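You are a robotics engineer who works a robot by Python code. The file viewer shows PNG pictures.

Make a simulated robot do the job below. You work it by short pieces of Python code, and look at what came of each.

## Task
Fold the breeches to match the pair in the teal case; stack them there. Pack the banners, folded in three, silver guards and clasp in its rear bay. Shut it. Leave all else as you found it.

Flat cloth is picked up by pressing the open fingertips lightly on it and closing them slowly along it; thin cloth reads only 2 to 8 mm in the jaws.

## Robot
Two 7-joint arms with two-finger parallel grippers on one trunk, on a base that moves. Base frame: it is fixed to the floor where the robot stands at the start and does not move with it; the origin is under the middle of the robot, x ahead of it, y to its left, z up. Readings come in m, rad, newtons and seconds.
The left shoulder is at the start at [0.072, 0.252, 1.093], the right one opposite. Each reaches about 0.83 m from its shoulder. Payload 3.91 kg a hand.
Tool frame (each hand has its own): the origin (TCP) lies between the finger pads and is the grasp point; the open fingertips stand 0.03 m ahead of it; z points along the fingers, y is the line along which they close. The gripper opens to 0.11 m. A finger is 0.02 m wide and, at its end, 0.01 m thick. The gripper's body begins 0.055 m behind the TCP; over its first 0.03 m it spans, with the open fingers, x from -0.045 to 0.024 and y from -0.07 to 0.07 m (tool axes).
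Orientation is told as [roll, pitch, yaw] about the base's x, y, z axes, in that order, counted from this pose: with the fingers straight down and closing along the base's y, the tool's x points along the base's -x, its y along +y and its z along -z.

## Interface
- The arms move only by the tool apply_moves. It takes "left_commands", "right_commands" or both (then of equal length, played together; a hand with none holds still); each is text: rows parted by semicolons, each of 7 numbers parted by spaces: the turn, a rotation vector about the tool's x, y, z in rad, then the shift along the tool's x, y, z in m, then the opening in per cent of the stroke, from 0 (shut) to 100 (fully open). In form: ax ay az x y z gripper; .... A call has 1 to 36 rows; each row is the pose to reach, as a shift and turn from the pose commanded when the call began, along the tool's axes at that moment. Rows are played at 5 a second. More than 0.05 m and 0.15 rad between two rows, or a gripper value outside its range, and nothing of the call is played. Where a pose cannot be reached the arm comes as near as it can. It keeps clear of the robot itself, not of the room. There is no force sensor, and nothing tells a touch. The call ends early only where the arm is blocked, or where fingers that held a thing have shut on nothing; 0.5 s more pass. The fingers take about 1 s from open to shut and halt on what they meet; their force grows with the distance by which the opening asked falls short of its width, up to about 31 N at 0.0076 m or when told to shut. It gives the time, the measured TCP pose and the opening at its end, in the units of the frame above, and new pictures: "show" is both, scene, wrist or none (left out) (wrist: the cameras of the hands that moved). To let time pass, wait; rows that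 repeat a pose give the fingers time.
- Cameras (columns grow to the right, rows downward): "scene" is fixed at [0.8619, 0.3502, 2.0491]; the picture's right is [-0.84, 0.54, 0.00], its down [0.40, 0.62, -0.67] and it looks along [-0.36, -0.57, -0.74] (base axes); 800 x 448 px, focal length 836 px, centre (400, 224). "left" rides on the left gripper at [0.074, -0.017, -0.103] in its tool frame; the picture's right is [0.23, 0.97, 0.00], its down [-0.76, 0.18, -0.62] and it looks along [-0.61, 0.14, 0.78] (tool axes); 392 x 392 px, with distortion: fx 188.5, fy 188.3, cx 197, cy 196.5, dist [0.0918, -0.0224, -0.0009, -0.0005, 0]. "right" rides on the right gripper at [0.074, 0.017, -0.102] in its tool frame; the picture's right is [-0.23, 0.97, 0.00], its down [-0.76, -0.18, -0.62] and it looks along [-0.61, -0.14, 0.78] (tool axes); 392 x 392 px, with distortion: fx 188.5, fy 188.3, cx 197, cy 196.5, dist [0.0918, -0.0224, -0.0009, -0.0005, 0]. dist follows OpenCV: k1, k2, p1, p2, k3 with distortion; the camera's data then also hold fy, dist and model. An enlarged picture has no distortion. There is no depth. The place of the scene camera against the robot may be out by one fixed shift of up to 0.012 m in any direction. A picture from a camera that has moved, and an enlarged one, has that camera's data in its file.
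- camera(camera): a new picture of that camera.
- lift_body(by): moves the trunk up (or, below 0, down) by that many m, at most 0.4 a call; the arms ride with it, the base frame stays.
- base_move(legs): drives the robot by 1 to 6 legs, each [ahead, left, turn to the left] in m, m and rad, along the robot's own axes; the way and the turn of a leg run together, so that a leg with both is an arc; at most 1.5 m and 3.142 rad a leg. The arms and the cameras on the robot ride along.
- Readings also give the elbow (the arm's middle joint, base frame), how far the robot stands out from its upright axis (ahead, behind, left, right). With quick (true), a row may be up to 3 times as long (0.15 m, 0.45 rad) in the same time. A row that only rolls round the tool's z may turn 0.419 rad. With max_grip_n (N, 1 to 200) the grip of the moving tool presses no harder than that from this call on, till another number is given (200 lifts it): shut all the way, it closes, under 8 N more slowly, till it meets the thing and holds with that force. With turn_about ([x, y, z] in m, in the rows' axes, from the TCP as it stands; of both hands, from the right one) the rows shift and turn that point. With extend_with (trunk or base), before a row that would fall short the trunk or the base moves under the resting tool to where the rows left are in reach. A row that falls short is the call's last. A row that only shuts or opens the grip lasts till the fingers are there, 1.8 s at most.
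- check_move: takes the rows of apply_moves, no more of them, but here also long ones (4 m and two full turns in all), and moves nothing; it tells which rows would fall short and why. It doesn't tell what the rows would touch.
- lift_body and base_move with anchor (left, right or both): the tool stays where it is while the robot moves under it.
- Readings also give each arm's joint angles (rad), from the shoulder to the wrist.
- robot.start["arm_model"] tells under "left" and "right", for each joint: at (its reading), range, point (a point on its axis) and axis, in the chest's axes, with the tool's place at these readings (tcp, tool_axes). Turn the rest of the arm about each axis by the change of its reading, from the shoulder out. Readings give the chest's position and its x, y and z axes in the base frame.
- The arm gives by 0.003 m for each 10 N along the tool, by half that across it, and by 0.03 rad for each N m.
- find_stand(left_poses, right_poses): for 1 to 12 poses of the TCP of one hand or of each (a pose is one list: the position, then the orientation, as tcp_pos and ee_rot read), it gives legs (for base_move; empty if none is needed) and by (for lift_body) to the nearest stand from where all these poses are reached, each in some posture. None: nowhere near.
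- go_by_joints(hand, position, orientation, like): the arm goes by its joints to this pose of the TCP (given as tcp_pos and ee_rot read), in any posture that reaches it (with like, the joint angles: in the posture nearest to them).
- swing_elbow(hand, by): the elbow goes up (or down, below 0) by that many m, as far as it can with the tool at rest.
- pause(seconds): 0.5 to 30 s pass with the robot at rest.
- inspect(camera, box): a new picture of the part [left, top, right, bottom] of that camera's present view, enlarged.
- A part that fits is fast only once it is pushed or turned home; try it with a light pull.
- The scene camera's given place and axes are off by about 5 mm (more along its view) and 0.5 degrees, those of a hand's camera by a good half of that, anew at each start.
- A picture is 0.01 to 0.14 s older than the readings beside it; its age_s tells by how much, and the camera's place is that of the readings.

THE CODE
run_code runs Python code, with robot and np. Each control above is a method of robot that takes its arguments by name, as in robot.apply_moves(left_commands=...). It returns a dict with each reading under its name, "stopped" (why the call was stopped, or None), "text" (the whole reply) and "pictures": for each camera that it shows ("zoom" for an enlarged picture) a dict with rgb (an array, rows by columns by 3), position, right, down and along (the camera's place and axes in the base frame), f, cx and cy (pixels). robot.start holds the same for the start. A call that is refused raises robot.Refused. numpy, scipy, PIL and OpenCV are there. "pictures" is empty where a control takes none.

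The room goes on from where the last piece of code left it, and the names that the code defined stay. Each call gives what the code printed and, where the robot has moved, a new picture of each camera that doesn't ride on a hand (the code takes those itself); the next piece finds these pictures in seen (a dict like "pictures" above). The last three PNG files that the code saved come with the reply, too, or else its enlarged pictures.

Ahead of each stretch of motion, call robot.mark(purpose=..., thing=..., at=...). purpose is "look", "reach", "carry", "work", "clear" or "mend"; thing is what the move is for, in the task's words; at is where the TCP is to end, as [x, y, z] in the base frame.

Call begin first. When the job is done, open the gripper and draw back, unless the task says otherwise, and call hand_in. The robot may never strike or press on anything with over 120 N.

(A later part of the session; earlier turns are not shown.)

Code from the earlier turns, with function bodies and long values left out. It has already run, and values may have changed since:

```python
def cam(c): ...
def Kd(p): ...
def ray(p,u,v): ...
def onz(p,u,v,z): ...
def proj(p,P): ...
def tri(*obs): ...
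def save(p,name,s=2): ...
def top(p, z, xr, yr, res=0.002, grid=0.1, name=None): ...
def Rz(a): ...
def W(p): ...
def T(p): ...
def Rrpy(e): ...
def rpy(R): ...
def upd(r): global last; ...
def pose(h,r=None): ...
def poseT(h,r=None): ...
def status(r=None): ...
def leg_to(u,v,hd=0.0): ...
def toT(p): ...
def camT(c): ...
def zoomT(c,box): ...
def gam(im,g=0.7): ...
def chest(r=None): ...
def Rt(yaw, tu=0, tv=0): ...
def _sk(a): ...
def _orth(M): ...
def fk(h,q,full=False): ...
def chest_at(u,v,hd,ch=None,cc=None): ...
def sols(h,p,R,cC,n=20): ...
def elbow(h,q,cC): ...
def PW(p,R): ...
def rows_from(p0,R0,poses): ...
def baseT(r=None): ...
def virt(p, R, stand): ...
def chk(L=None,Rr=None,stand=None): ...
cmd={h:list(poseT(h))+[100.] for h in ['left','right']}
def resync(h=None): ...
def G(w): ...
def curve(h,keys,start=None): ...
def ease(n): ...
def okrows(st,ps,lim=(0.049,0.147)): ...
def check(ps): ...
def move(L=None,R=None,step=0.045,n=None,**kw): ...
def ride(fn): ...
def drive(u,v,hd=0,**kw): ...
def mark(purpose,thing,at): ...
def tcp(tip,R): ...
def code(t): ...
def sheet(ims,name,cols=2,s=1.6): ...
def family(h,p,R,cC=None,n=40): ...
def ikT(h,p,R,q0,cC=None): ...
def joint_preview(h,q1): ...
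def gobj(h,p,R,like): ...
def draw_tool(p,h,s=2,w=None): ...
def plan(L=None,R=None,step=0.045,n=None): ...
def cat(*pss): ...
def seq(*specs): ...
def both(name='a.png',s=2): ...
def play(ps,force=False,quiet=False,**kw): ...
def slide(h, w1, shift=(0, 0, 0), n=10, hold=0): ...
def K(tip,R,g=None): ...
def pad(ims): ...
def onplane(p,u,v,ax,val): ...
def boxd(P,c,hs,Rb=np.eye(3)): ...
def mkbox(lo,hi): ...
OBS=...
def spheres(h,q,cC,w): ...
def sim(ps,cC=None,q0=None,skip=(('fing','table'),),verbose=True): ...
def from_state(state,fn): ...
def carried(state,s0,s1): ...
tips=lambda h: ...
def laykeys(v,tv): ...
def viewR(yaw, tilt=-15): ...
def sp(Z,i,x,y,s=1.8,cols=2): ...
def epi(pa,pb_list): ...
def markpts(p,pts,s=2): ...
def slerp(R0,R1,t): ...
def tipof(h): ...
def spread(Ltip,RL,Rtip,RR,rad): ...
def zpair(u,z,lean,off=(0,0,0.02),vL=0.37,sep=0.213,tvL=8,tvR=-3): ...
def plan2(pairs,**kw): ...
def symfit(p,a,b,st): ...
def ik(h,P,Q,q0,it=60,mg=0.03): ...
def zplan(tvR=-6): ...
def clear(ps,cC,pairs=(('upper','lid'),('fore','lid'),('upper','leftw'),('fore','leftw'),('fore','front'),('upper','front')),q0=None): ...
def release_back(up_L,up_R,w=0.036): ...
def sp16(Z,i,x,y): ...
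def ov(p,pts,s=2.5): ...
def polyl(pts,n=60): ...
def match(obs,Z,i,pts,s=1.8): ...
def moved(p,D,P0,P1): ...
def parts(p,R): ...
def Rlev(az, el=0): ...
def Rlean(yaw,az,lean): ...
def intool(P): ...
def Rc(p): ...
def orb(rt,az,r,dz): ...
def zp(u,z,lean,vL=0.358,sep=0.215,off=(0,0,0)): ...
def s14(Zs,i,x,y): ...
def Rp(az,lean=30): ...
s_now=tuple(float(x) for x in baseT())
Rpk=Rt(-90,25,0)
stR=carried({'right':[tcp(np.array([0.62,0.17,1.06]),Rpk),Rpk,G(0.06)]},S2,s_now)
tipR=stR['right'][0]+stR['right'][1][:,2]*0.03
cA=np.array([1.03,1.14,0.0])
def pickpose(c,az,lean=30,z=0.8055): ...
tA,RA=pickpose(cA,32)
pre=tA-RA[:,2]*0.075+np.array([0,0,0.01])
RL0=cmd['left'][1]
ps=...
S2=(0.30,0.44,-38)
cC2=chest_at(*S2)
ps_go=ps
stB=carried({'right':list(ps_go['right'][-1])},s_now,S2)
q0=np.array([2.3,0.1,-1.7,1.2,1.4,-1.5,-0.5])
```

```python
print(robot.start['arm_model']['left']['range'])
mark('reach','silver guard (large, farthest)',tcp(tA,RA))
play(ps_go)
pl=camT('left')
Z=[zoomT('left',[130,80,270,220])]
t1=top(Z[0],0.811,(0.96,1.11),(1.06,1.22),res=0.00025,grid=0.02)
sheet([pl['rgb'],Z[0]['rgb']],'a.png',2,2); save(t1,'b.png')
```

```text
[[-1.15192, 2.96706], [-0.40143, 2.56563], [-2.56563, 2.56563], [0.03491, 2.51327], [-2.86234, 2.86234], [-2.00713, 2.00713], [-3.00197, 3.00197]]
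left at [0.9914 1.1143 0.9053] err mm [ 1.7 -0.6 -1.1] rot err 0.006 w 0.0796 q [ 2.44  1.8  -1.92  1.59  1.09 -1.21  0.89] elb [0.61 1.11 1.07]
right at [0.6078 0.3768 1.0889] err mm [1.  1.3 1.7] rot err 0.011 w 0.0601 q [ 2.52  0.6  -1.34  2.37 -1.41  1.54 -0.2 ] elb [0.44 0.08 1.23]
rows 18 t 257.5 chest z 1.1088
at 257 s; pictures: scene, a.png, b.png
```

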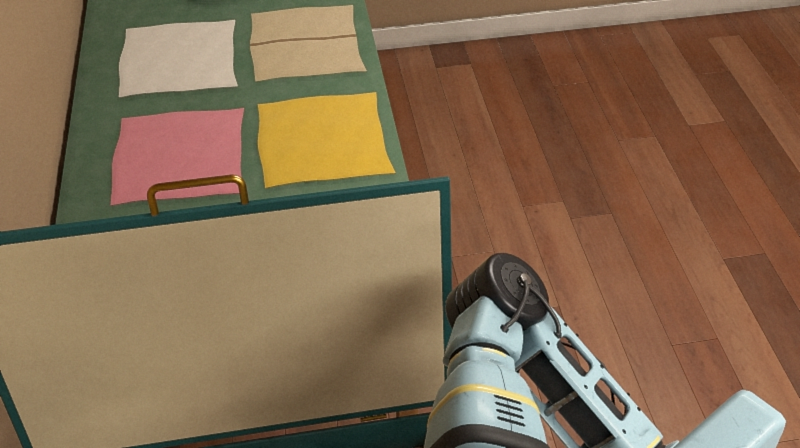

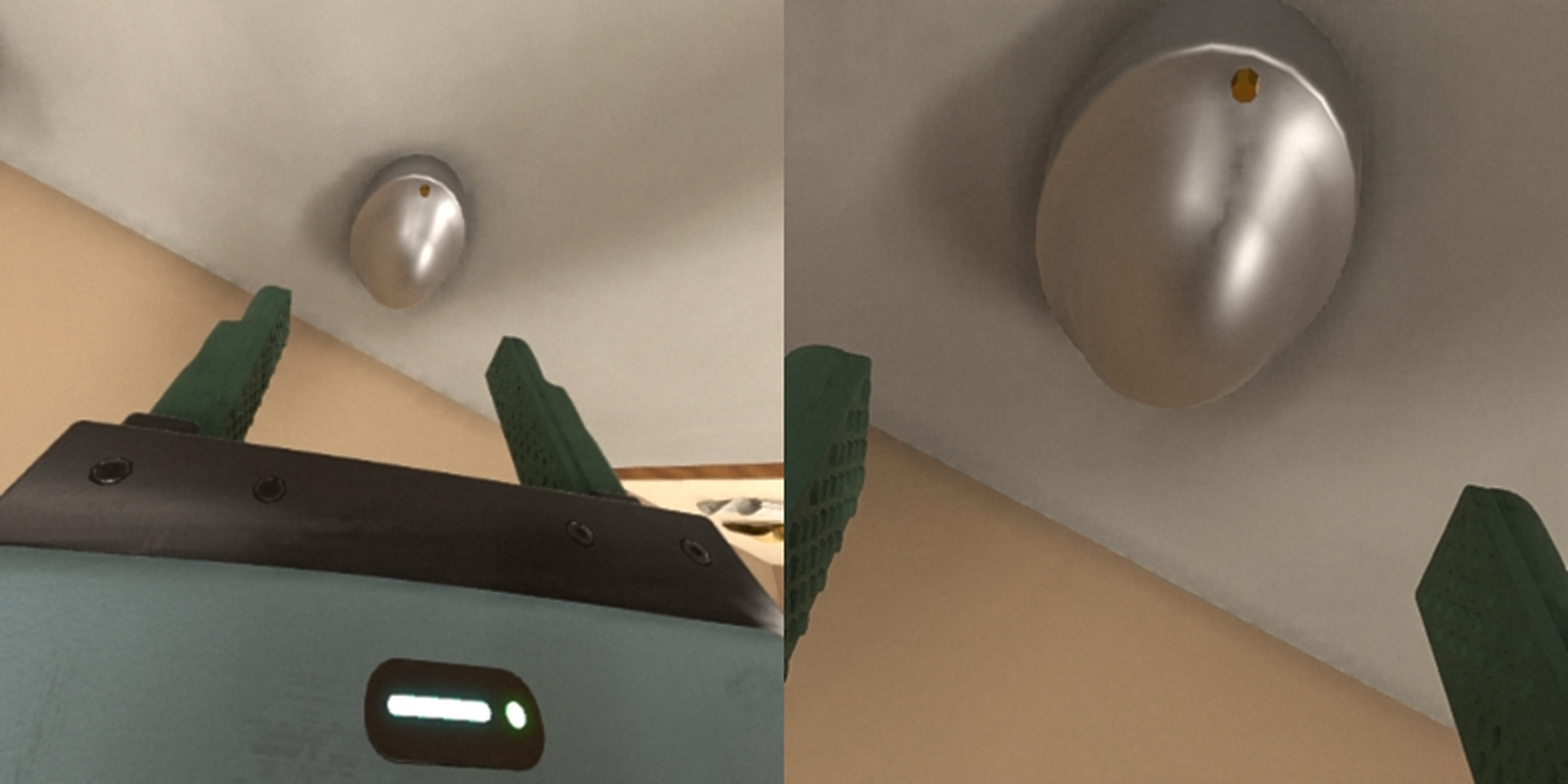

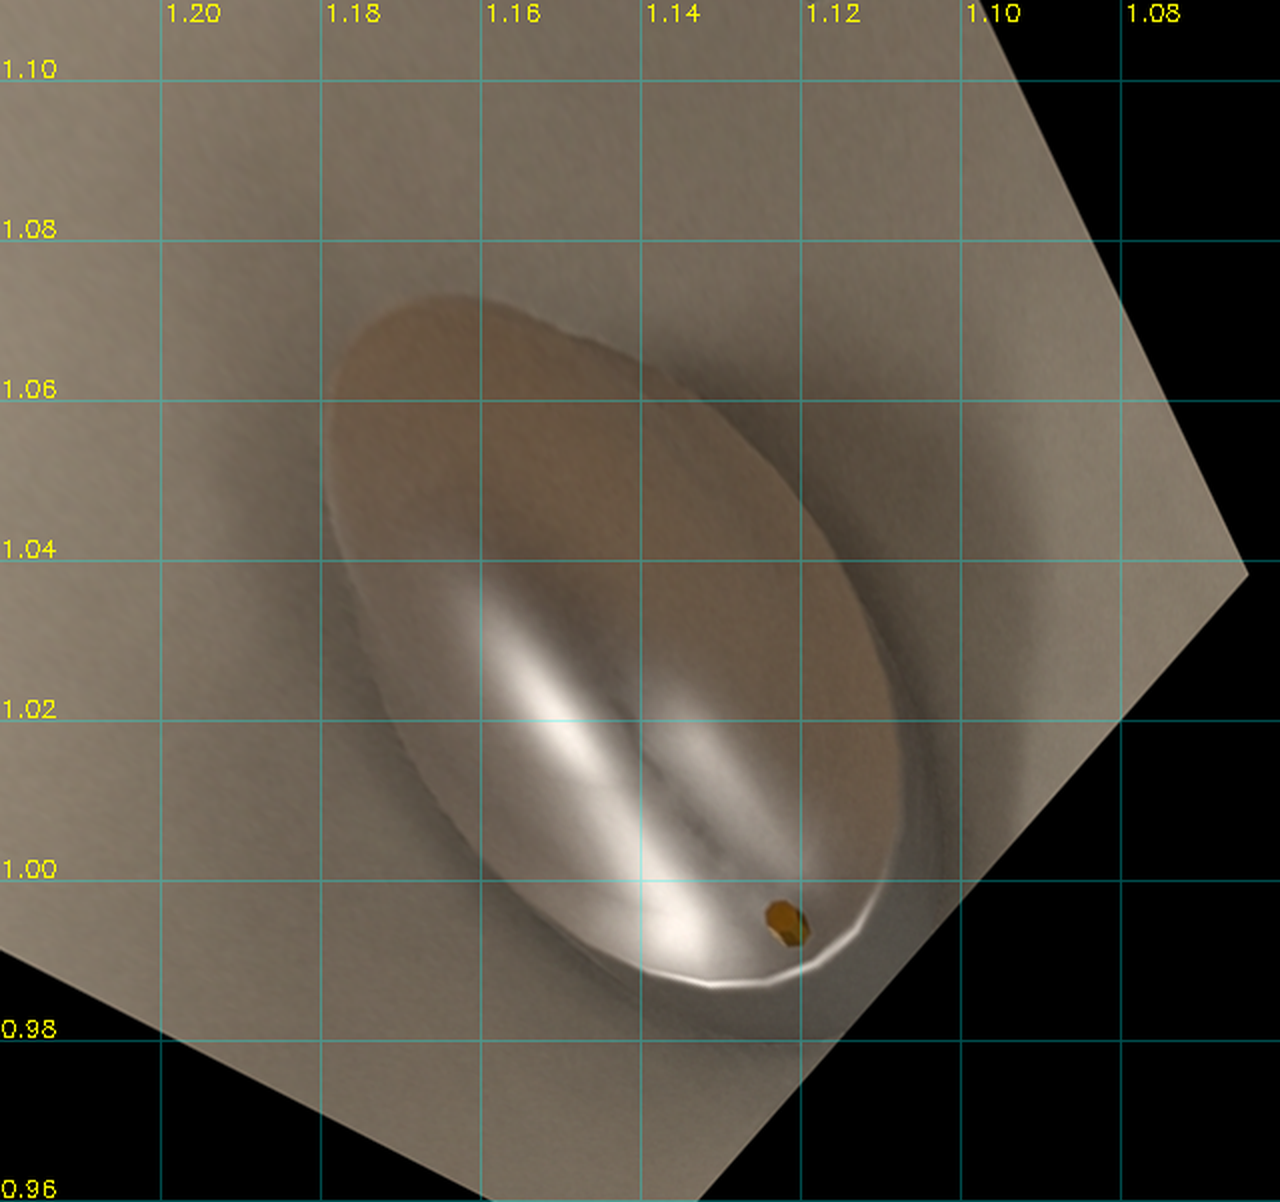

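```python
import cv2
def ell(c,az,a,b,z,n=48):
    t=np.linspace(0,2*np.pi,n); ca,sa=np.cos(np.radians(az)),np.sin(np.radians(az))
    return np.c_[c[0]+a*np.cos(t)*ca-b*np.sin(t)*sa,c[1]+a*np.cos(t)*sa+b*np.sin(t)*ca,np.full(n,z)]
def ovl(p,curves,s=2.2):
    im=cv2.resize(np.ascontiguousarray(p['rgb']),None,fx=s,fy=s,interpolation=cv2.INTER_CUBIC)
    cols=[(0,255,0),(0,160,255),(255,0,255),(255,255,0)]
    for i,C in enumerate(curves):
        uv=np.array([proj(p,q)[0] for q in C]); uv=((uv+0.5)*s-0.5)
        cv2.polylines(im,[np.round(uv*8).astype(np.int32)],False,cols[i%4],1,cv2.LINE_AA,3)
    return im
zA=zoomT('left',[150,60,260,170])
cA=np.array([1.028,1.142])
sheet([ovl(zA,[ell(cA,32,0.045,0.029,0.798),ell(cA,32,0.045,0.029,0.811)])],'a.png',1,1)
```

```text
at 257 s; pictures: a.png
```

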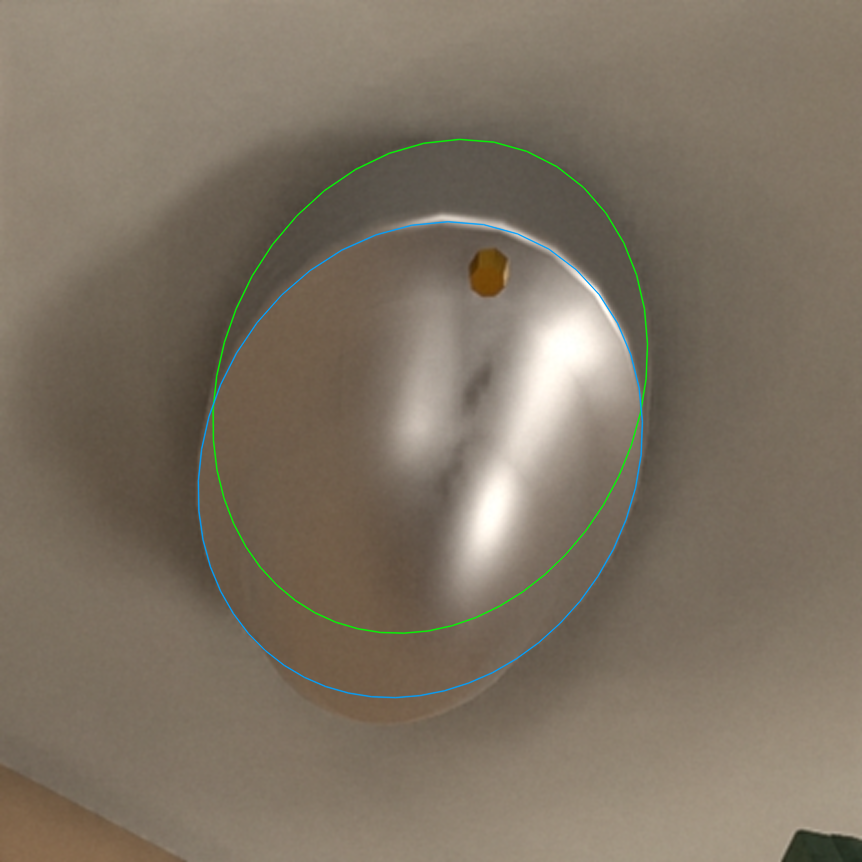

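```python
tA,RA=pickpose(cA,32,z=0.8055)
ps=plan(L=[K(tA-RA[:,2]*0.02,RA,G(0.076)),K(tA,RA,G(0.074))],step=0.025)
print(check(ps)['text']); sim(ps)
mark('reach','silver guard (large, farthest)',tcp(tA,RA))
play(ps)
r=play({'left':slide('left',0.045,(0,0,0),3,1)})
pl=camT('left'); save(pl['rgb'],'a.png')
```

```text
every row is in reach
  left ikerr 0.000 close: [('cam-table', (0.064, 3)), ('body-table', (0.07, 3)), ('wrist-table', (0.081, 3))] elb end [0.64 1.1  1.08] q end [ 2.37  1.66 -2.13  1.36  1.19 -0.91  0.9 ] lim [0.54 0.78 0.43 0.95 1.67 0.84 2.1 ]
left at [1.021  1.1356 0.8304] err mm [ 1.5 -1.1 -1.1] rot err 0.009 w 0.0737 q [ 2.31  1.66 -2.1   1.36  1.18 -0.9   0.92] elb [0.64 1.1  1.08]
rows 4 t 258.7 chest z 1.1088
left at [1.0214 1.1358 0.8301] err mm [ 1.9 -0.9 -1.4] rot err 0.007 w 0.0573 q [ 2.31  1.66 -2.1   1.35  1.19 -0.89  0.91] elb [0.64 1.1  1.08]
rows 4 t 259.9 chest z 1.1088
at 260 s; pictures: scene, a.png
```

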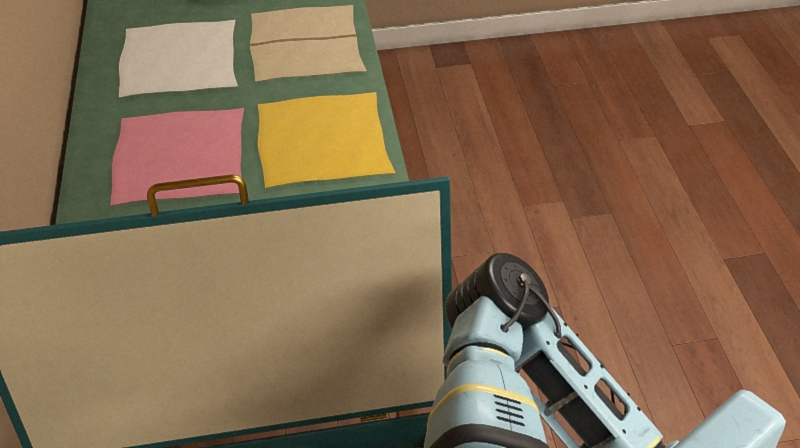

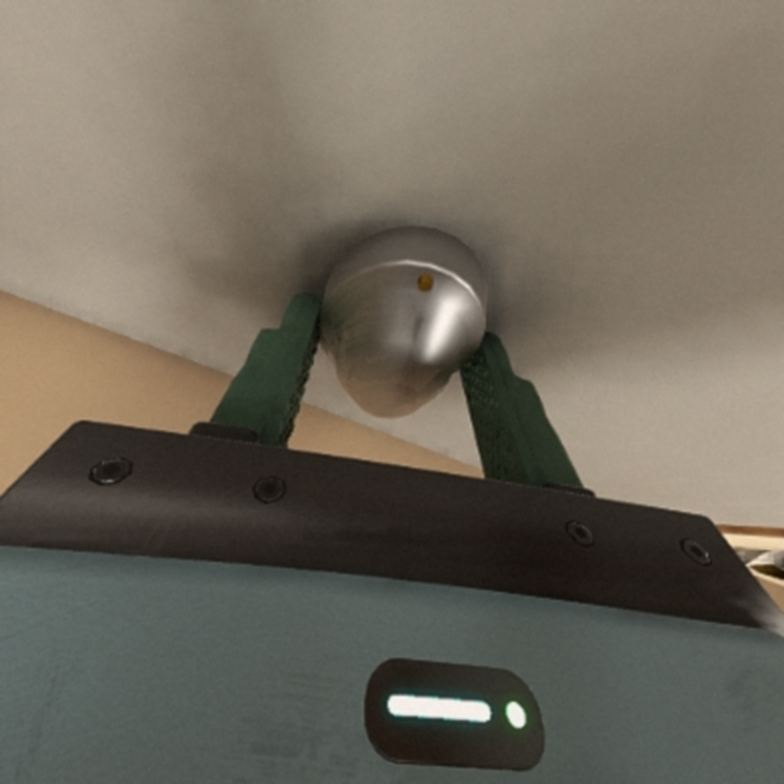

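```python
gA=cmd['left'][2]
RP=Rp(-38)
preP=np.array([1.015,0.19,0.975])
s_now=tuple(float(x) for x in baseT())
stL=carried({'left':[tcp(preP,RP),RP,gA]},S2,s_now)['left']
tipL=stL[0]+stL[1][:,2]*0.03; print(tipL)
ps=plan(L=[K(tA+np.array([-0.01,-0.01,0.06]),RA),K([1.03,0.88,0.96],slerp(RA,stL[1],0.4)),K(tipL,stL[1])],step=0.042)
print(len(ps['left']),check(ps)['text']); sim(ps)
for f in (0.3,0.6,1.0):
    s_=tuple(a_+(b_-a_)*f for a_,b_ in zip(s_now,S2))
    st_=carried({'left':list(ps['left'][-1])},s_now,s_); print(np.round(st_['left'][0],3))
```

```text
[1.0751 0.5122 0.975 ]
20 every row is in reach
  left ikerr 0.000 close: [('body-wall', (0.056, 19)), ('fing-wall', (0.059, 19)), ('cam-table', (0.083, 0))] elb end [0.83 0.83 1.16] q end [ 2.33  0.62 -1.75  1.35  1.4  -1.18  0.78] lim [0.5  0.82 0.52 0.64 1.46 0.61 1.96]
[1.048 0.422 1.001]
[1.031 0.326 1.001]
[1.003 0.199 1.001]
at 260 s; pictures: scene
```

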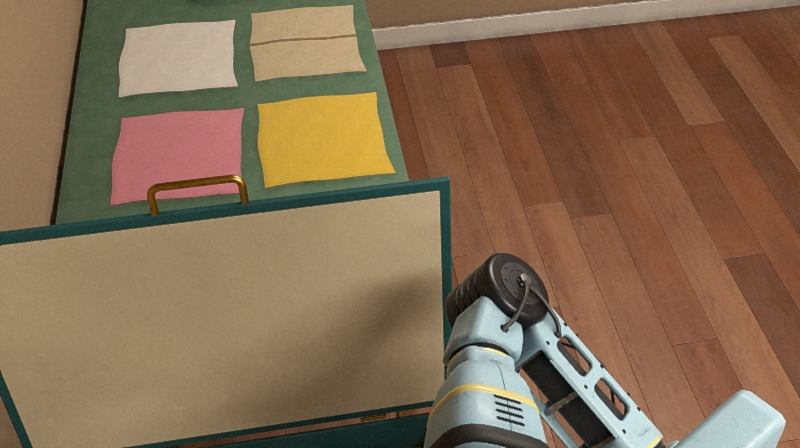

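```python
preP=np.array([0.995,0.195,0.975])
stL=carried({'left':[tcp(preP,RP),RP,gA]},S2,s_now)['left']
tipL=stL[0]+stL[1][:,2]*0.03
ps=plan(L=[K(tA+np.array([-0.01,-0.01,0.06]),RA),K([1.02,0.88,0.96],slerp(RA,stL[1],0.4)),K(tipL,stL[1])],step=0.042)
print(check(ps)['text'])
mark('carry','silver guard (large) to the rear bay',tcp(np.array([1.056,0.135,0.81]),RP))
r=play(ps)
w=robot.camera(camera='left')
drive(*S2)
pl=camT('left'); pr=camT('right')
sheet([pl['rgb'],pr['rgb']],'a.png',2,2.2)
```

```text
every row is in reach
left at [1.041  0.5177 1.001 ] err mm [ 0.  -1.6  0. ] rot err 0.008 w 0.0573 q [ 2.35  0.65 -1.77  1.45  1.38 -1.19  0.86] elb [0.82 0.84 1.16]
rows 20 t 264.4 chest z 1.1077
left T [0.9861 0.2045 1.0008] rpy [  0.2 -30.3 -37.9] w 0.0573 q [ 2.35  0.65 -1.77  1.46  1.38 -1.19  0.86] elb [0.842 0.565 1.164]
right T [0.5329 0.1569 1.0885] rpy [  24.6    0.3 -102.3] w 0.0601 q [ 2.52  0.6  -1.34  2.36 -1.4   1.54 -0.2 ] elb [ 0.311 -0.097  1.225]
t 266.7 base T [0.3044 0.4395] hd -37.85 chest [0.3467 0.4028 1.1079] trunk [-0.362, 0.152] out [0.7, 0.3, 0.5, 0.48]
at 267 s; pictures: scene, a.png
```

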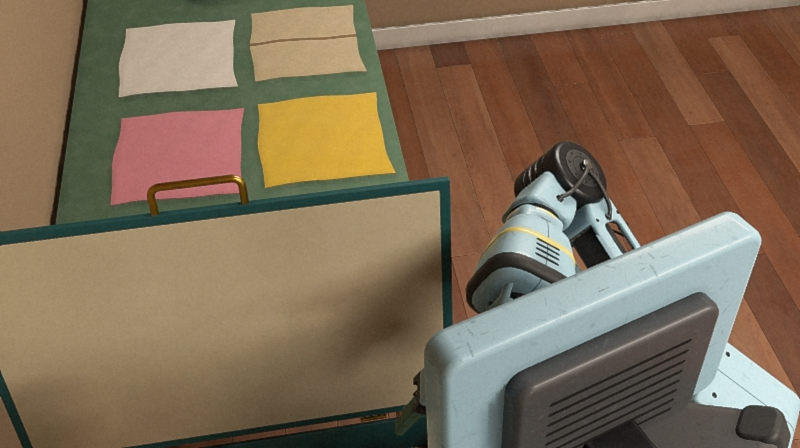

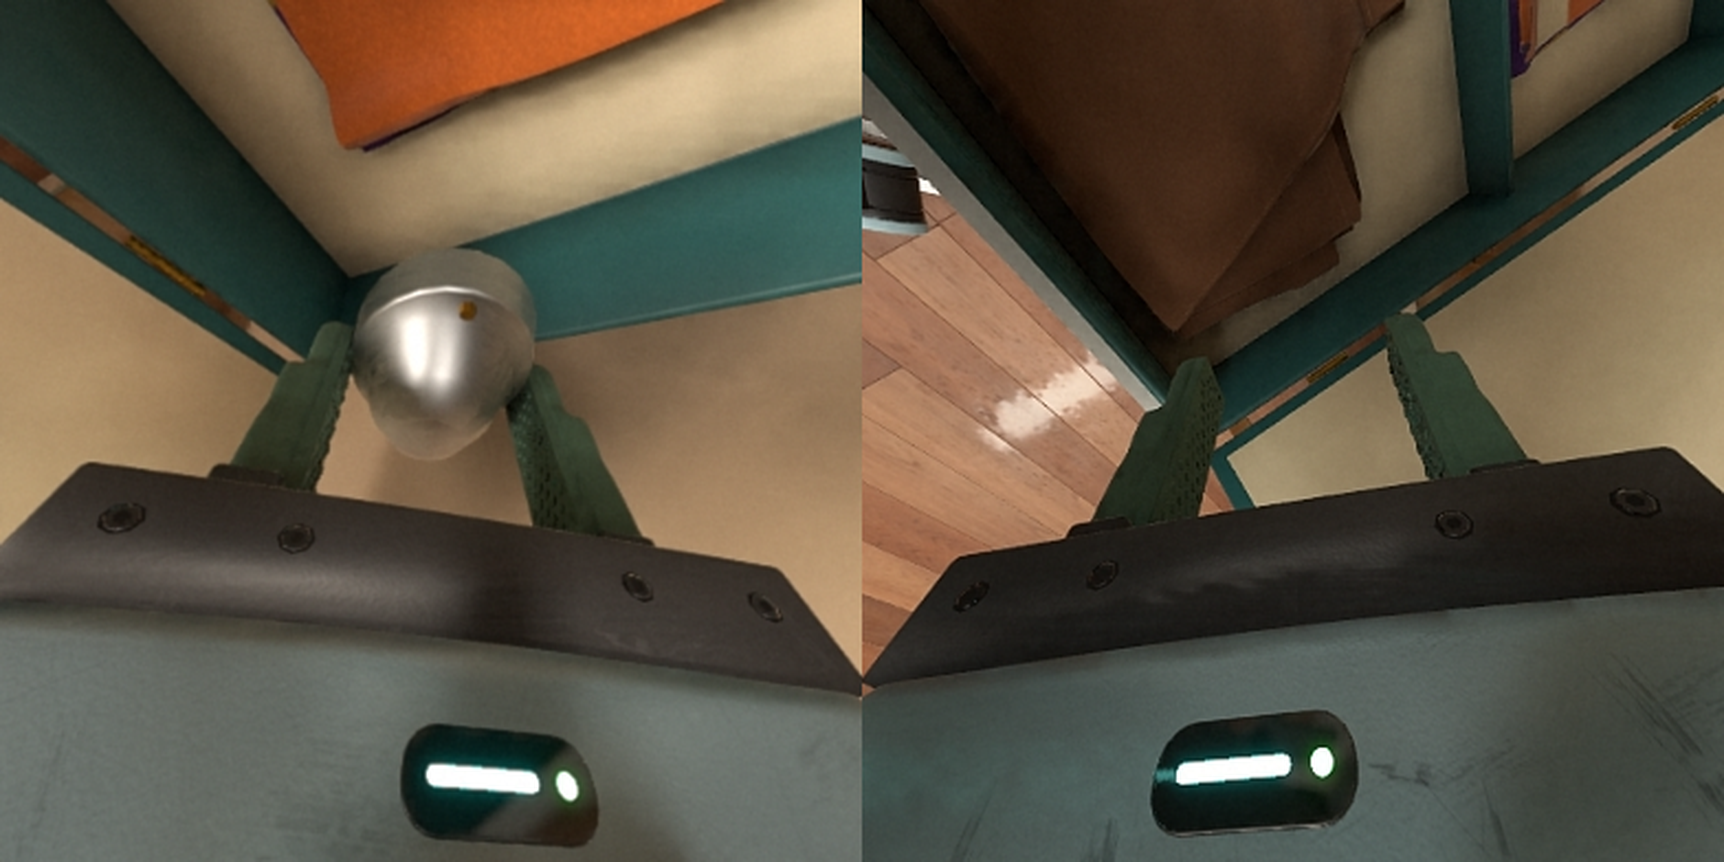

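```python
for nm,(x,y,zz) in dict(corner=(348,276,0.804),f1=(470,243,0.804),f2=(860,118,0.804),rs=(120,0,0.804),ban=(345,148,0.815),pur=(366,150,0.806),b1=(500,88,0.812),b2=(720,0,0.815),b3=(275,10,0.812),rim1=(545,333,0.906),rim2=(860,272,0.906)).items():
    print(nm,np.round(onz(pl,x/2.2,y/2.2,zz),4))
resync()
for vv,az in ((0.135,-42),(0.125,-45)):
    RP=Rp(az); c=np.array([1.055,vv])
    tP=np.array([c[0]+0.006*np.cos(np.radians(az)),c[1]+0.006*np.sin(np.radians(az)),0.8105])
    ps=plan(L=[K(tP+np.array([-0.018,0.015,0.085]),RP),K(tP+np.array([-0.003,0.003,0.03]),RP),K(tP,RP)],step=0.03)
    print(len(ps['left']),check(ps)['text']); sim(ps)
```

```text
corner [1.0944 0.0433 0.804 ]
f1 [1.0975 0.1544 0.804 ]
f2 [1.0982 0.3598 0.804 ]
rs [0.9142 0.0498 0.804 ]
ban [1.0015 0.1156 0.815 ]
pur [1.0116 0.1215 0.806 ]
b1 [1.0092 0.2057 0.812 ]
b2 [1.0143 0.2946 0.815 ]
b3 [0.943  0.1218 0.812 ]
rim1 [1.0832 0.2148 0.906 ]
rim2 [1.0827 0.3391 0.906 ]
8 every row is in reach
  left ikerr 0.000 close: [('body-rear', (-0.003, 7)), ('fing-rear', (0.009, 7)), ('wrist-rear', (0.043, 7))] elb end [0.82 0.46 1.07] q end [ 2.01  0.35 -1.77  0.82  1.42 -0.88  0.51] lim [0.64 0.75 0.79 0.79 1.44 0.84 2.17]
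8 every row is in reach
  left ikerr 0.000 close: [('body-rear', (-0.003, 7)), ('fing-rear', (0.008, 7)), ('body-rightw', (0.037, 7))] elb end [0.82 0.45 1.06] q end [ 2.    0.32 -1.75  0.75  1.46 -0.87  0.4 ] lim [0.64 0.72 0.8  0.72 1.4  0.84 2.18]
at 267 s; pictures: scene
```

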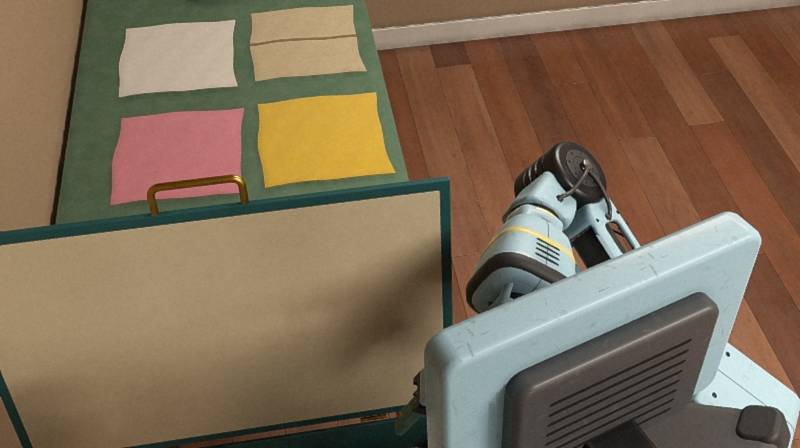

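```python
az=-27; RP=Rp(az); c=np.array([1.050,0.130])
tP=np.array([c[0]+0.006*np.cos(np.radians(az)),c[1]+0.006*np.sin(np.radians(az)),0.8125])
ps=plan(L=[K(tP+np.array([-0.016,0.015,0.085]),RP),K(tP+np.array([-0.001,0.001,0.03]),RP),K(tP,RP)],step=0.026)
print(len(ps['left']),check(ps)['text']); sim(ps)
mark('carry','silver guard (large) to the rear bay',tcp(tP,RP))
play(ps)
pl=camT('left'); z=zoomT('left',[110,60,300,250])
sheet([pl['rgb'],z['rgb']],'a.png',2,2.2)
print(tipof('left'),poseT('left')[0]+poseT('left')[1][:,2]*0.03)
```

```text
9 every row is in reach
  left ikerr 0.000 close: [('body-rear', (0.015, 8)), ('fing-rear', (0.019, 8)), ('body-rightw', (0.029, 8))] elb end [0.81 0.44 1.07] q end [ 2.03  0.28 -1.82  0.8   1.32 -0.96  0.87] lim [0.63 0.68 0.74 0.76 1.49 0.83 2.07]
left at [1.0419 0.1339 0.8385] err mm [-0.1 -0.2  0. ] rot err 0.005 w 0.0573 q [ 2.02  0.28 -1.8   0.8   1.29 -0.96  0.87] elb [0.81 0.44 1.07]
rows 9 t 268.8 chest z 1.1084
[1.0553 0.1273 0.8125] [1.0553 0.1269 0.8126]
at 269 s; pictures: scene, a.png
```

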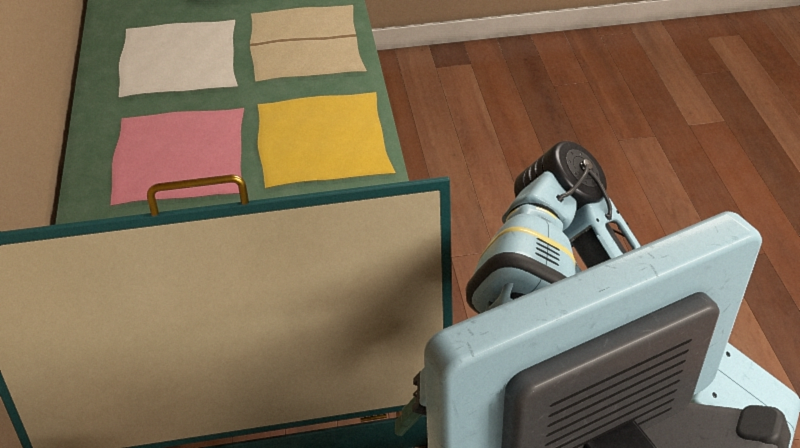

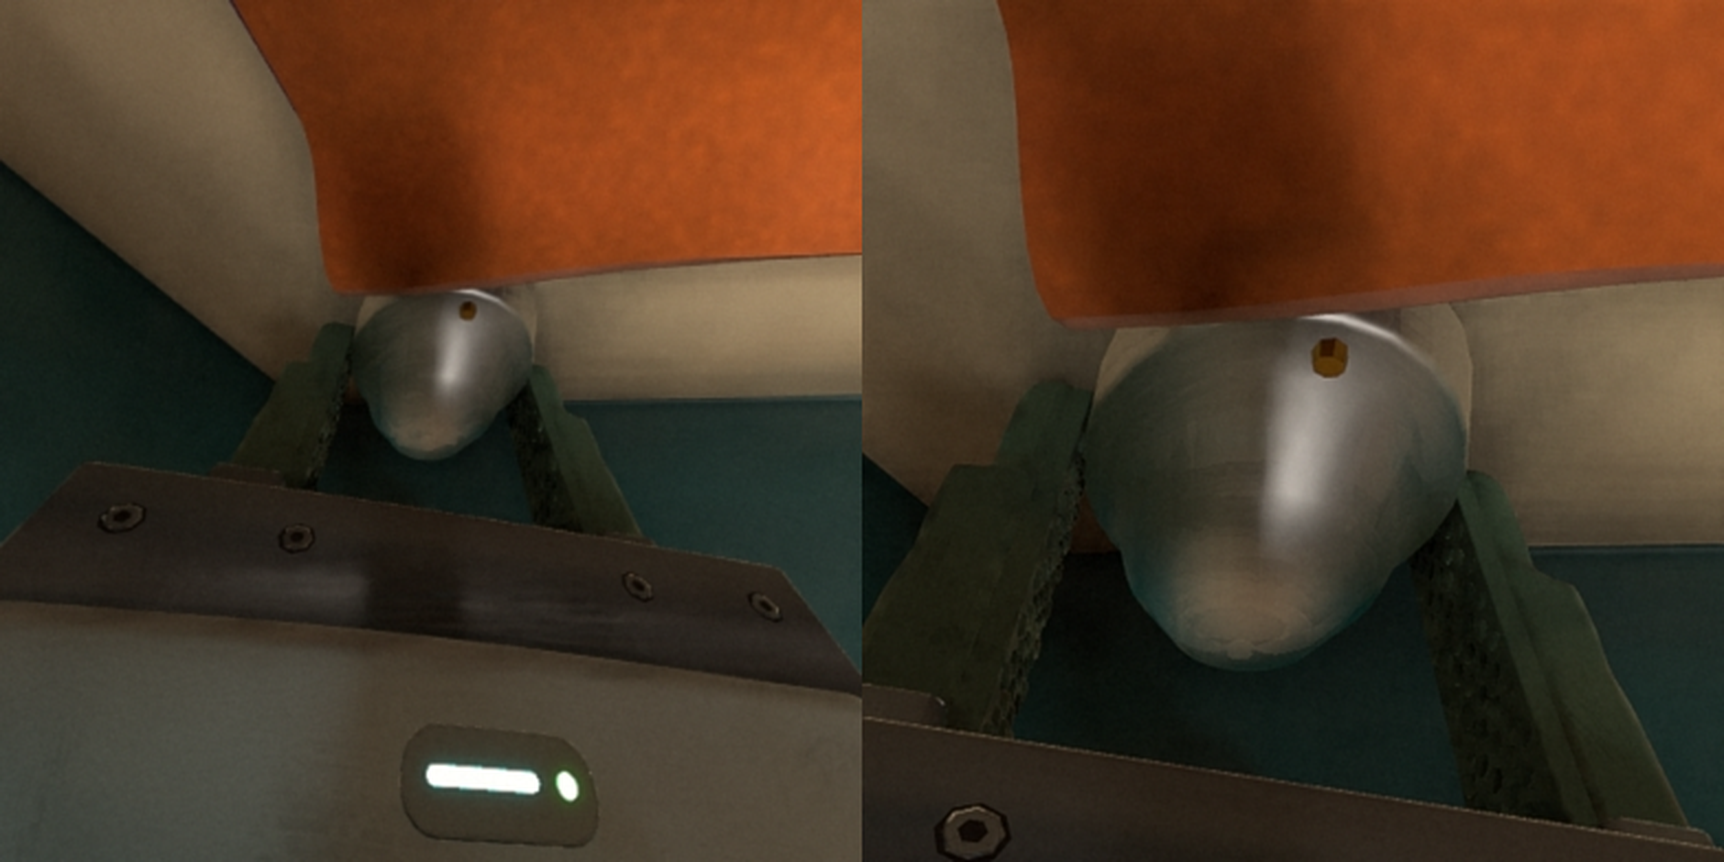

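```python
tP2=tP-np.array([0,0,0.0022])
play(plan(L=[K(tP2,RP)],n=1))
print(poseT('left')[0]+poseT('left')[1][:,2]*0.03)
cB=np.array([1.090,0.936]); tB,RB=pickpose(cB,3)
preB=tB-RB[:,2]*0.075+np.array([0,0,0.01])
s1=dict(L=[K(tP2,RP,G(0.070))],n=2)
s2=dict(L=[K(tP2-RP[:,2]*0.035+np.array([0,0,0.01]),RP,G(0.072)),K([1.01,0.24,0.94],Rp(-24),G(0.08)),K([1.02,0.50,0.965],Rp(-12),G(0.095)),K([1.04,0.80,0.925],Rp(-2),G(0.11)),K(preB,RB,G(0.11))])
ps=seq(s1,s2)
print(len(ps['left']),check(ps)['text']); sim(ps)
mark('reach','silver guard (large, by the wall)',tcp(tB,RB))
play(ps)
pl=camT('left'); zB=zoomT('left',[130,50,280,200])
sheet([cv2.resize(pl['rgb'],None,fx=2.2,fy=2.2),ovl(zB,[ell(cB,93,0.045,0.029,0.798),ell(cB,93,0.045,0.029,0.811)])],'a.png',2,1)
```

```text
left at [1.0418 0.134  0.8372] err mm [-0.2 -0.1  0.9] rot err 0.005 w 0.0573 q [ 2.02  0.28 -1.8   0.8   1.29 -0.96  0.87] elb [0.81 0.44 1.07]
rows 1 t 269.4 chest z 1.1084
[1.0552 0.1271 0.8113]
24 every row is in reach
  left ikerr 0.000 close: [('fing-rear', (0.013, 1)), ('body-rear', (0.014, 0)), ('body-rightw', (0.029, 0))] elb end [0.64 0.9  1.05] q end [ 2.56  1.96 -1.84  1.28  1.34 -1.15  0.05] lim [0.41 0.58 0.72 0.54 1.53 0.61 1.84]
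left at [1.0428 0.9337 0.9064] err mm [ 0.2  0.2 -0. ] rot err 0.006 w 0.11 q [ 2.57  1.96 -1.85  1.28  1.34 -1.15  0.03] elb [0.64 0.9  1.04]
rows 24 t 274.7 chest z 1.1081
at 275 s; pictures: scene, a.png
```

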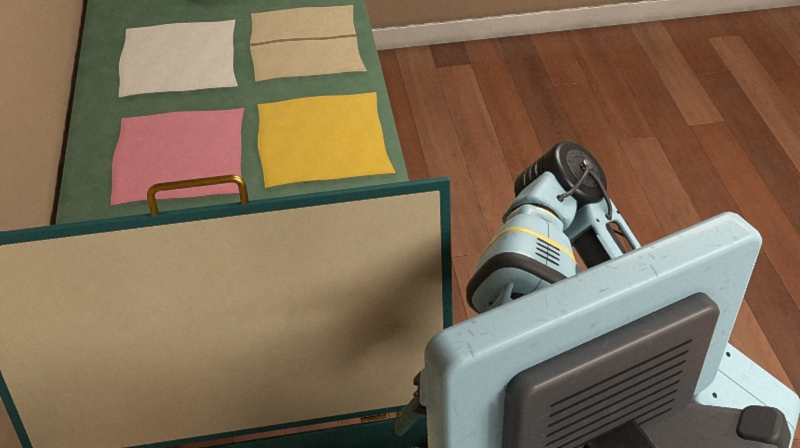

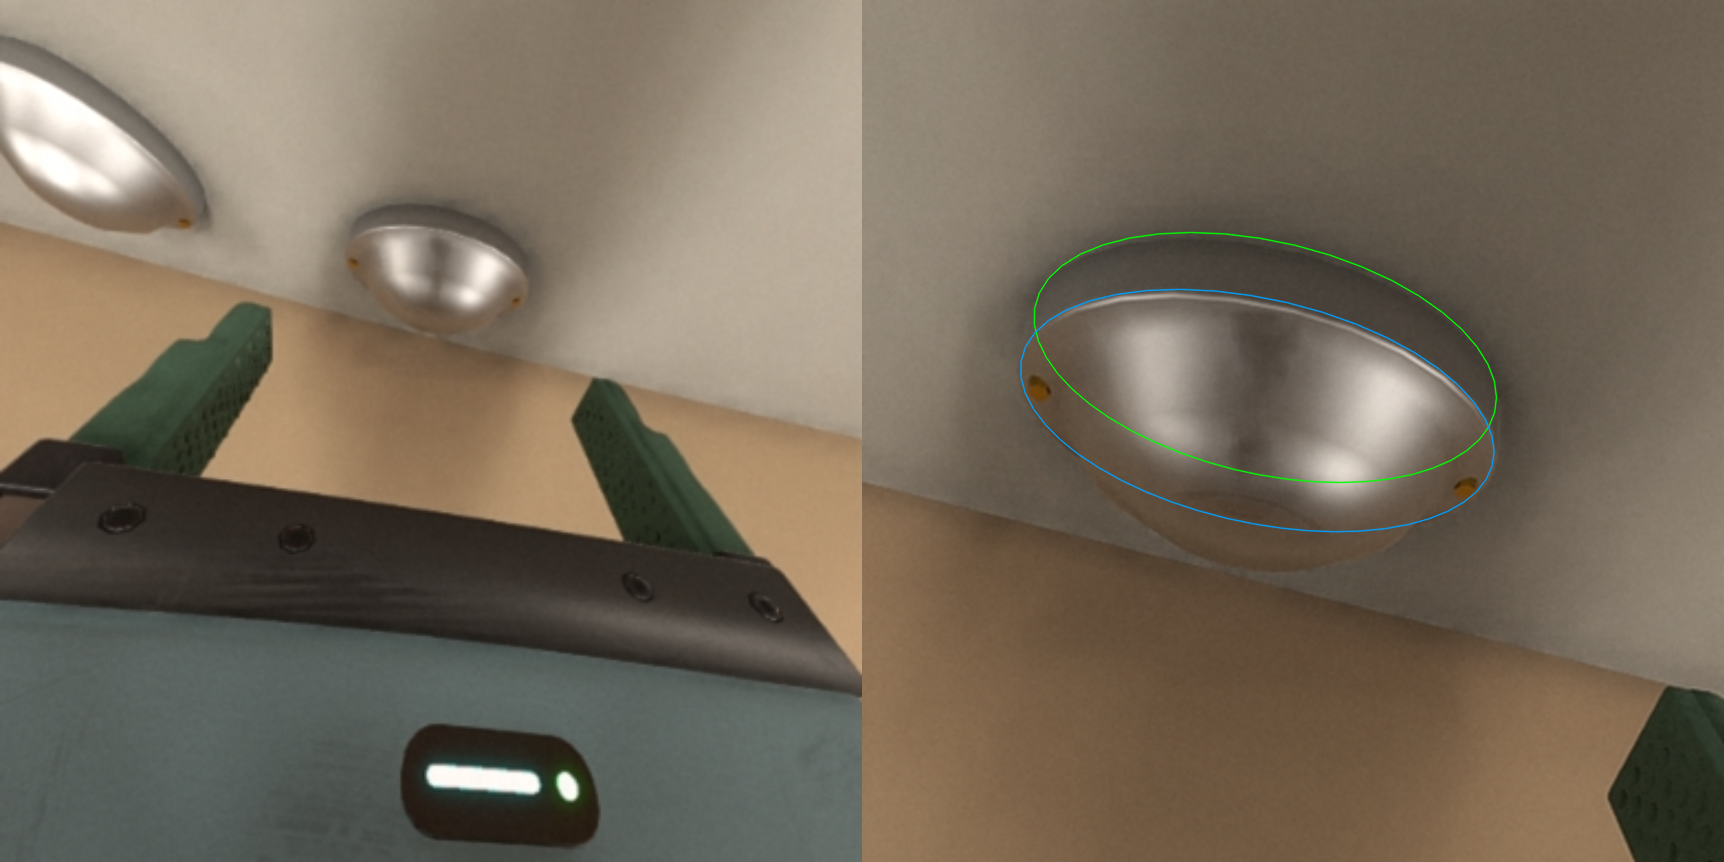

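```python
cB=np.array([1.0915,0.936]); tB,RB=pickpose(cB,3,z=0.8052)
zC0=zoomT('left',[0,0,120,120])
ps=plan(L=[K(tB-RB[:,2]*0.02,RB,G(0.108)),K(tB,RB,G(0.106))],step=0.025)
print(check(ps)['text']); sim(ps)
mark('reach','silver guard (large, by the wall)',tcp(tB,RB))
play(ps)
r=play({'left':slide('left',0.078,(0,0,0),3,1)})
tBm=poseT('left')[0]+poseT('left')[1][:,2]*0.03; print(tBm)
pl=camT('left'); 
cC_=np.array([1.081,0.796])
sheet([cv2.resize(pl['rgb'],None,fx=2.2,fy=2.2),ovl(zC0,[ell(cC_,55,0.035,0.025,0.798),ell(cC_,55,0.035,0.025,0.811)])],'a.png',2,1)
```

```text
every row is in reach
  left ikerr 0.000 close: [('fing-wall', (0.047, 3)), ('body-wall', (0.06, 3)), ('cam-table', (0.064, 3))] elb end [0.69 0.87 1.05] q end [ 2.67  1.81 -2.27  1.01  1.56 -0.87 -0.05] lim [0.3  0.62 0.3  0.97 1.3  0.9  2.95]
left at [1.081  0.9358 0.8302] err mm [-0.5  0.3 -1. ] rot err 0.005 w 0.1061 q [ 2.5   1.78 -2.19  1.01  1.64 -0.81 -0.04] elb [0.69 0.87 1.06]
rows 4 t 276.1 chest z 1.1074
left at [1.0815 0.9356 0.8304] err mm [ 0.   0.1 -0.8] rot err 0.007 w 0.0905 q [ 2.5   1.77 -2.19  1.    1.64 -0.82 -0.05] elb [0.69 0.87 1.06]
rows 4 t 277.2 chest z 1.1074
[1.0964 0.9365 0.8043]
at 277 s; pictures: scene, a.png
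```

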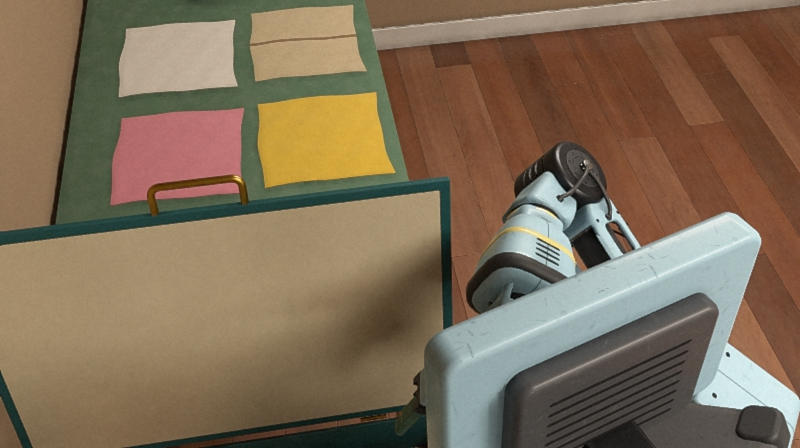

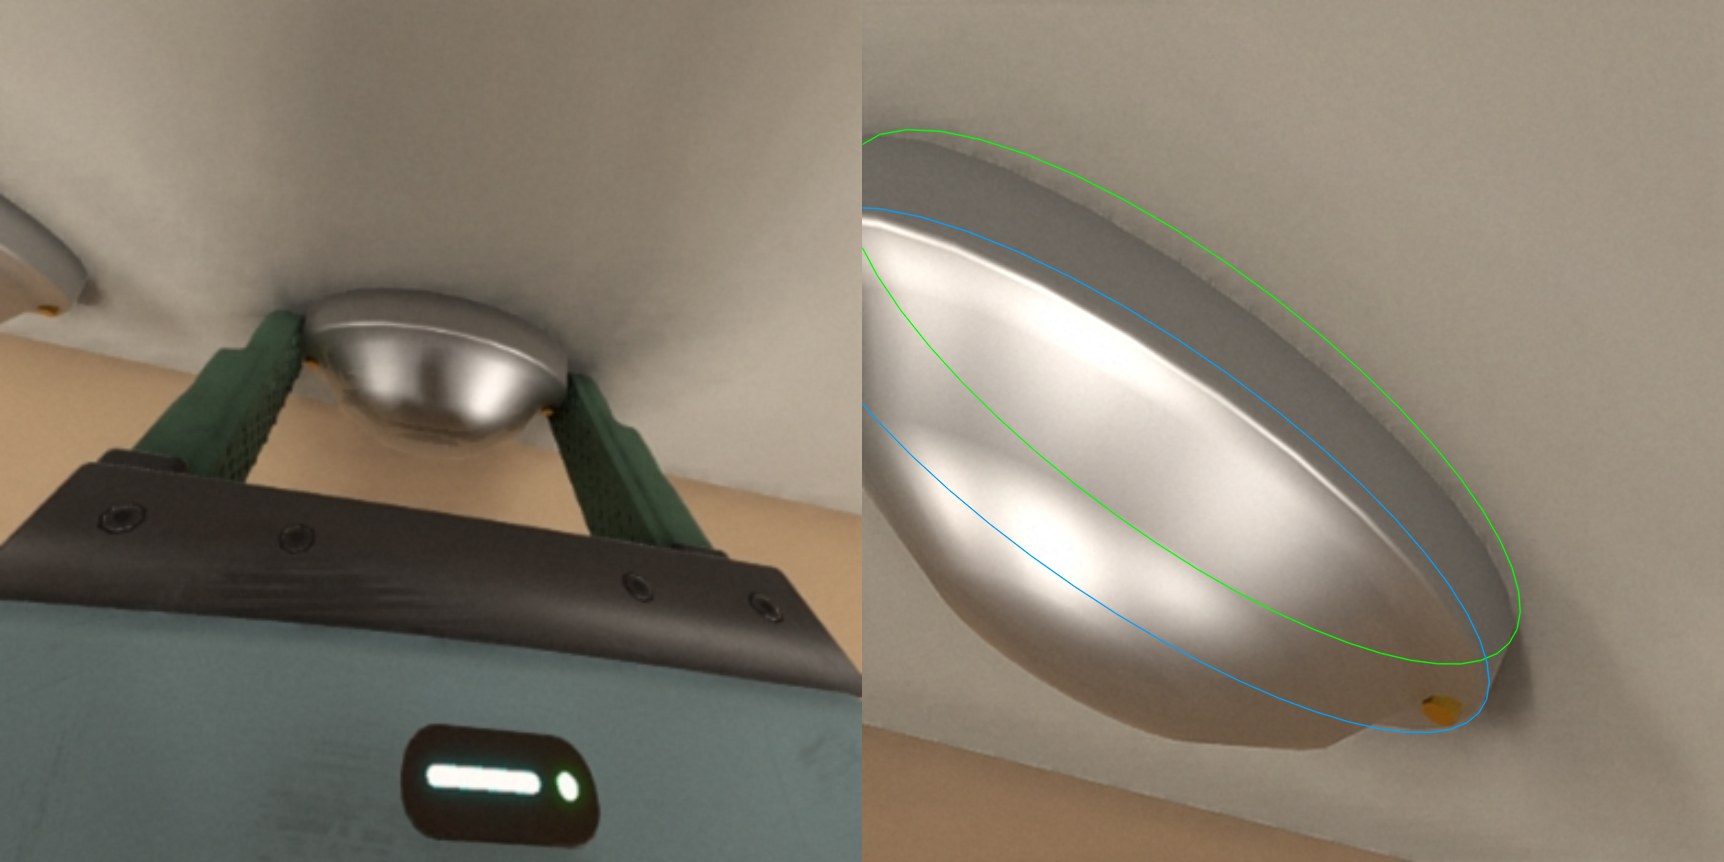

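```python
az=-4; RP=Rp(az); c=np.array([1.054,0.243])
tP=np.array([c[0]+0.005*np.cos(np.radians(az)),c[1]+0.005*np.sin(np.radians(az)),0.8108])
ps=plan(L=[K(tB+np.array([-0.012,-0.005,0.06]),RB),K([1.045,0.74,0.95],Rp(1)),K([1.035,0.42,0.965],Rp(-2)),K([1.04,0.27,0.93],RP),K(tP+np.array([-0.008,0.002,0.06]),RP)],step=0.04)
print(len(ps['left']),check(ps)['text']); sim(ps)
mark('carry','silver guard (large) to the rear bay',tcp(tP,RP))
play(ps)
pl=camT('left')
sheet([ovl(pl,[ell(c,90+az,0.045,0.029,0.8055),ell([1.05,0.13],-27,0.045,0.029,0.8185)],2.4)],'a.png',1,1)
```

```text
24 every row is in reach
  left ikerr 0.000 close: [('fing-rear', (0.033, 23)), ('fing-wall', (0.051, 0)), ('fing-leftw', (0.053, 17))] elb end [0.85 0.54 1.11] q end [ 2.15  0.6  -1.78  1.3   1.14 -1.29  1.4 ] lim [0.47 0.64 0.47 0.59 1.29 0.54 1.61]
left at [1.0358 0.2464 0.8968] err mm [-0.3  0.7  0. ] rot err 0.004 w 0.0905 q [ 2.15  0.6  -1.78  1.31  1.14 -1.28  1.4 ] elb [0.85 0.54 1.11]
rows 24 t 282.5 chest z 1.1068
at 282 s; pictures: scene, a.png
```

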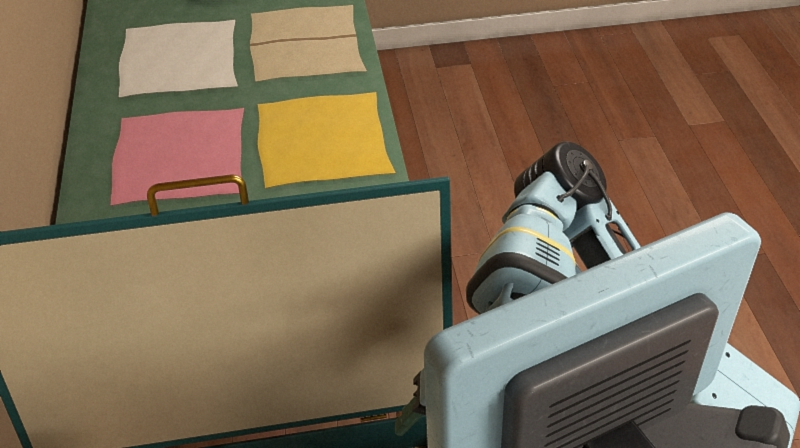

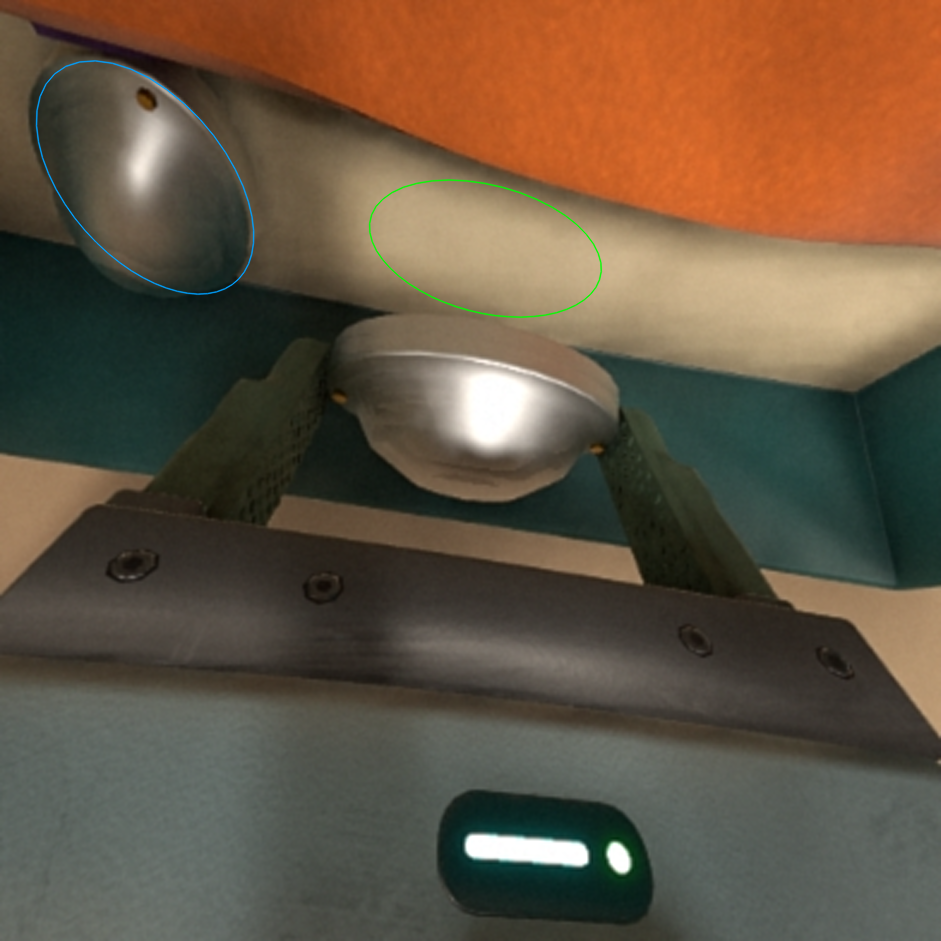

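```python
c=np.array([1.054,0.238])
tP=np.array([c[0]+0.005*np.cos(np.radians(az)),c[1]+0.005*np.sin(np.radians(az)),0.8112])
mark('carry','silver guard (large) to the rear bay',tcp(tP,RP))
play(plan(L=[K(tP+np.array([-0.001,0,0.018]),RP),K(tP,RP)],step=0.022))
print(poseT('left')[0]+poseT('left')[1][:,2]*0.03)
cC_=np.array([1.082,0.796]); tC,RC=pickpose(cC_,-35)
preC=tC-RC[:,2]*0.075+np.array([0,0,0.01])
s1=dict(L=[K(tP,RP,G(0.102))],n=2)
s2=dict(L=[K(tP-RP[:,2]*0.035+np.array([0,0,0.01]),RP,G(0.103)),K([1.025,0.30,0.94],Rp(-8),G(0.10)),K([1.025,0.50,0.965],Rp(-18),G(0.095)),K([1.04,0.73,0.93],Rp(-31),G(0.092)),K(preC,RC,G(0.092))])
ps=seq(s1,s2)
print(len(ps['left']),check(ps)['text']); sim(ps)
mark('reach','silver guard (small, by the wall)',tcp(tC,RC))
play(ps)
pl=camT('left'); zC=zoomT('left',[130,50,280,200])
sheet([cv2.resize(pl['rgb'],None,fx=2.2,fy=2.2),ovl(zC,[ell(cC_,55,0.035,0.025,0.798),ell(cC_,55,0.035,0.025,0.811)])],'a.png',2,1)
```

```text
left at [1.0442 0.2387 0.8373] err mm [ 0.1 -0.   0.1] rot err 0.002 w 0.0905 q [ 2.04  0.55 -1.78  1.2   1.08 -1.19  1.4 ] elb [0.84 0.53 1.07]
rows 4 t 283.6 chest z 1.1068
[1.0592 0.2376 0.8113]
20 every row is in reach
  left ikerr 0.000 close: [('fing-rear', (0.024, 0)), ('body-rear', (0.037, 1)), ('fing-leftw', (0.044, 7))] elb end [0.66 0.89 1.06] q end [ 2.42  1.9  -1.83  1.37  1.71 -1.14 -0.52] lim [0.54 0.66 0.74 0.57 1.15 0.6  1.57]
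left at [1.0427 0.8233 0.9053] err mm [-0.4  0.  -1.1] rot err 0.002 w 0.0924 q [ 2.44  1.9  -1.84  1.37  1.7  -1.14 -0.52] elb [0.66 0.89 1.06]
rows 20 t 288.2 chest z 1.1085
at 288 s; pictures: scene, a.png
```

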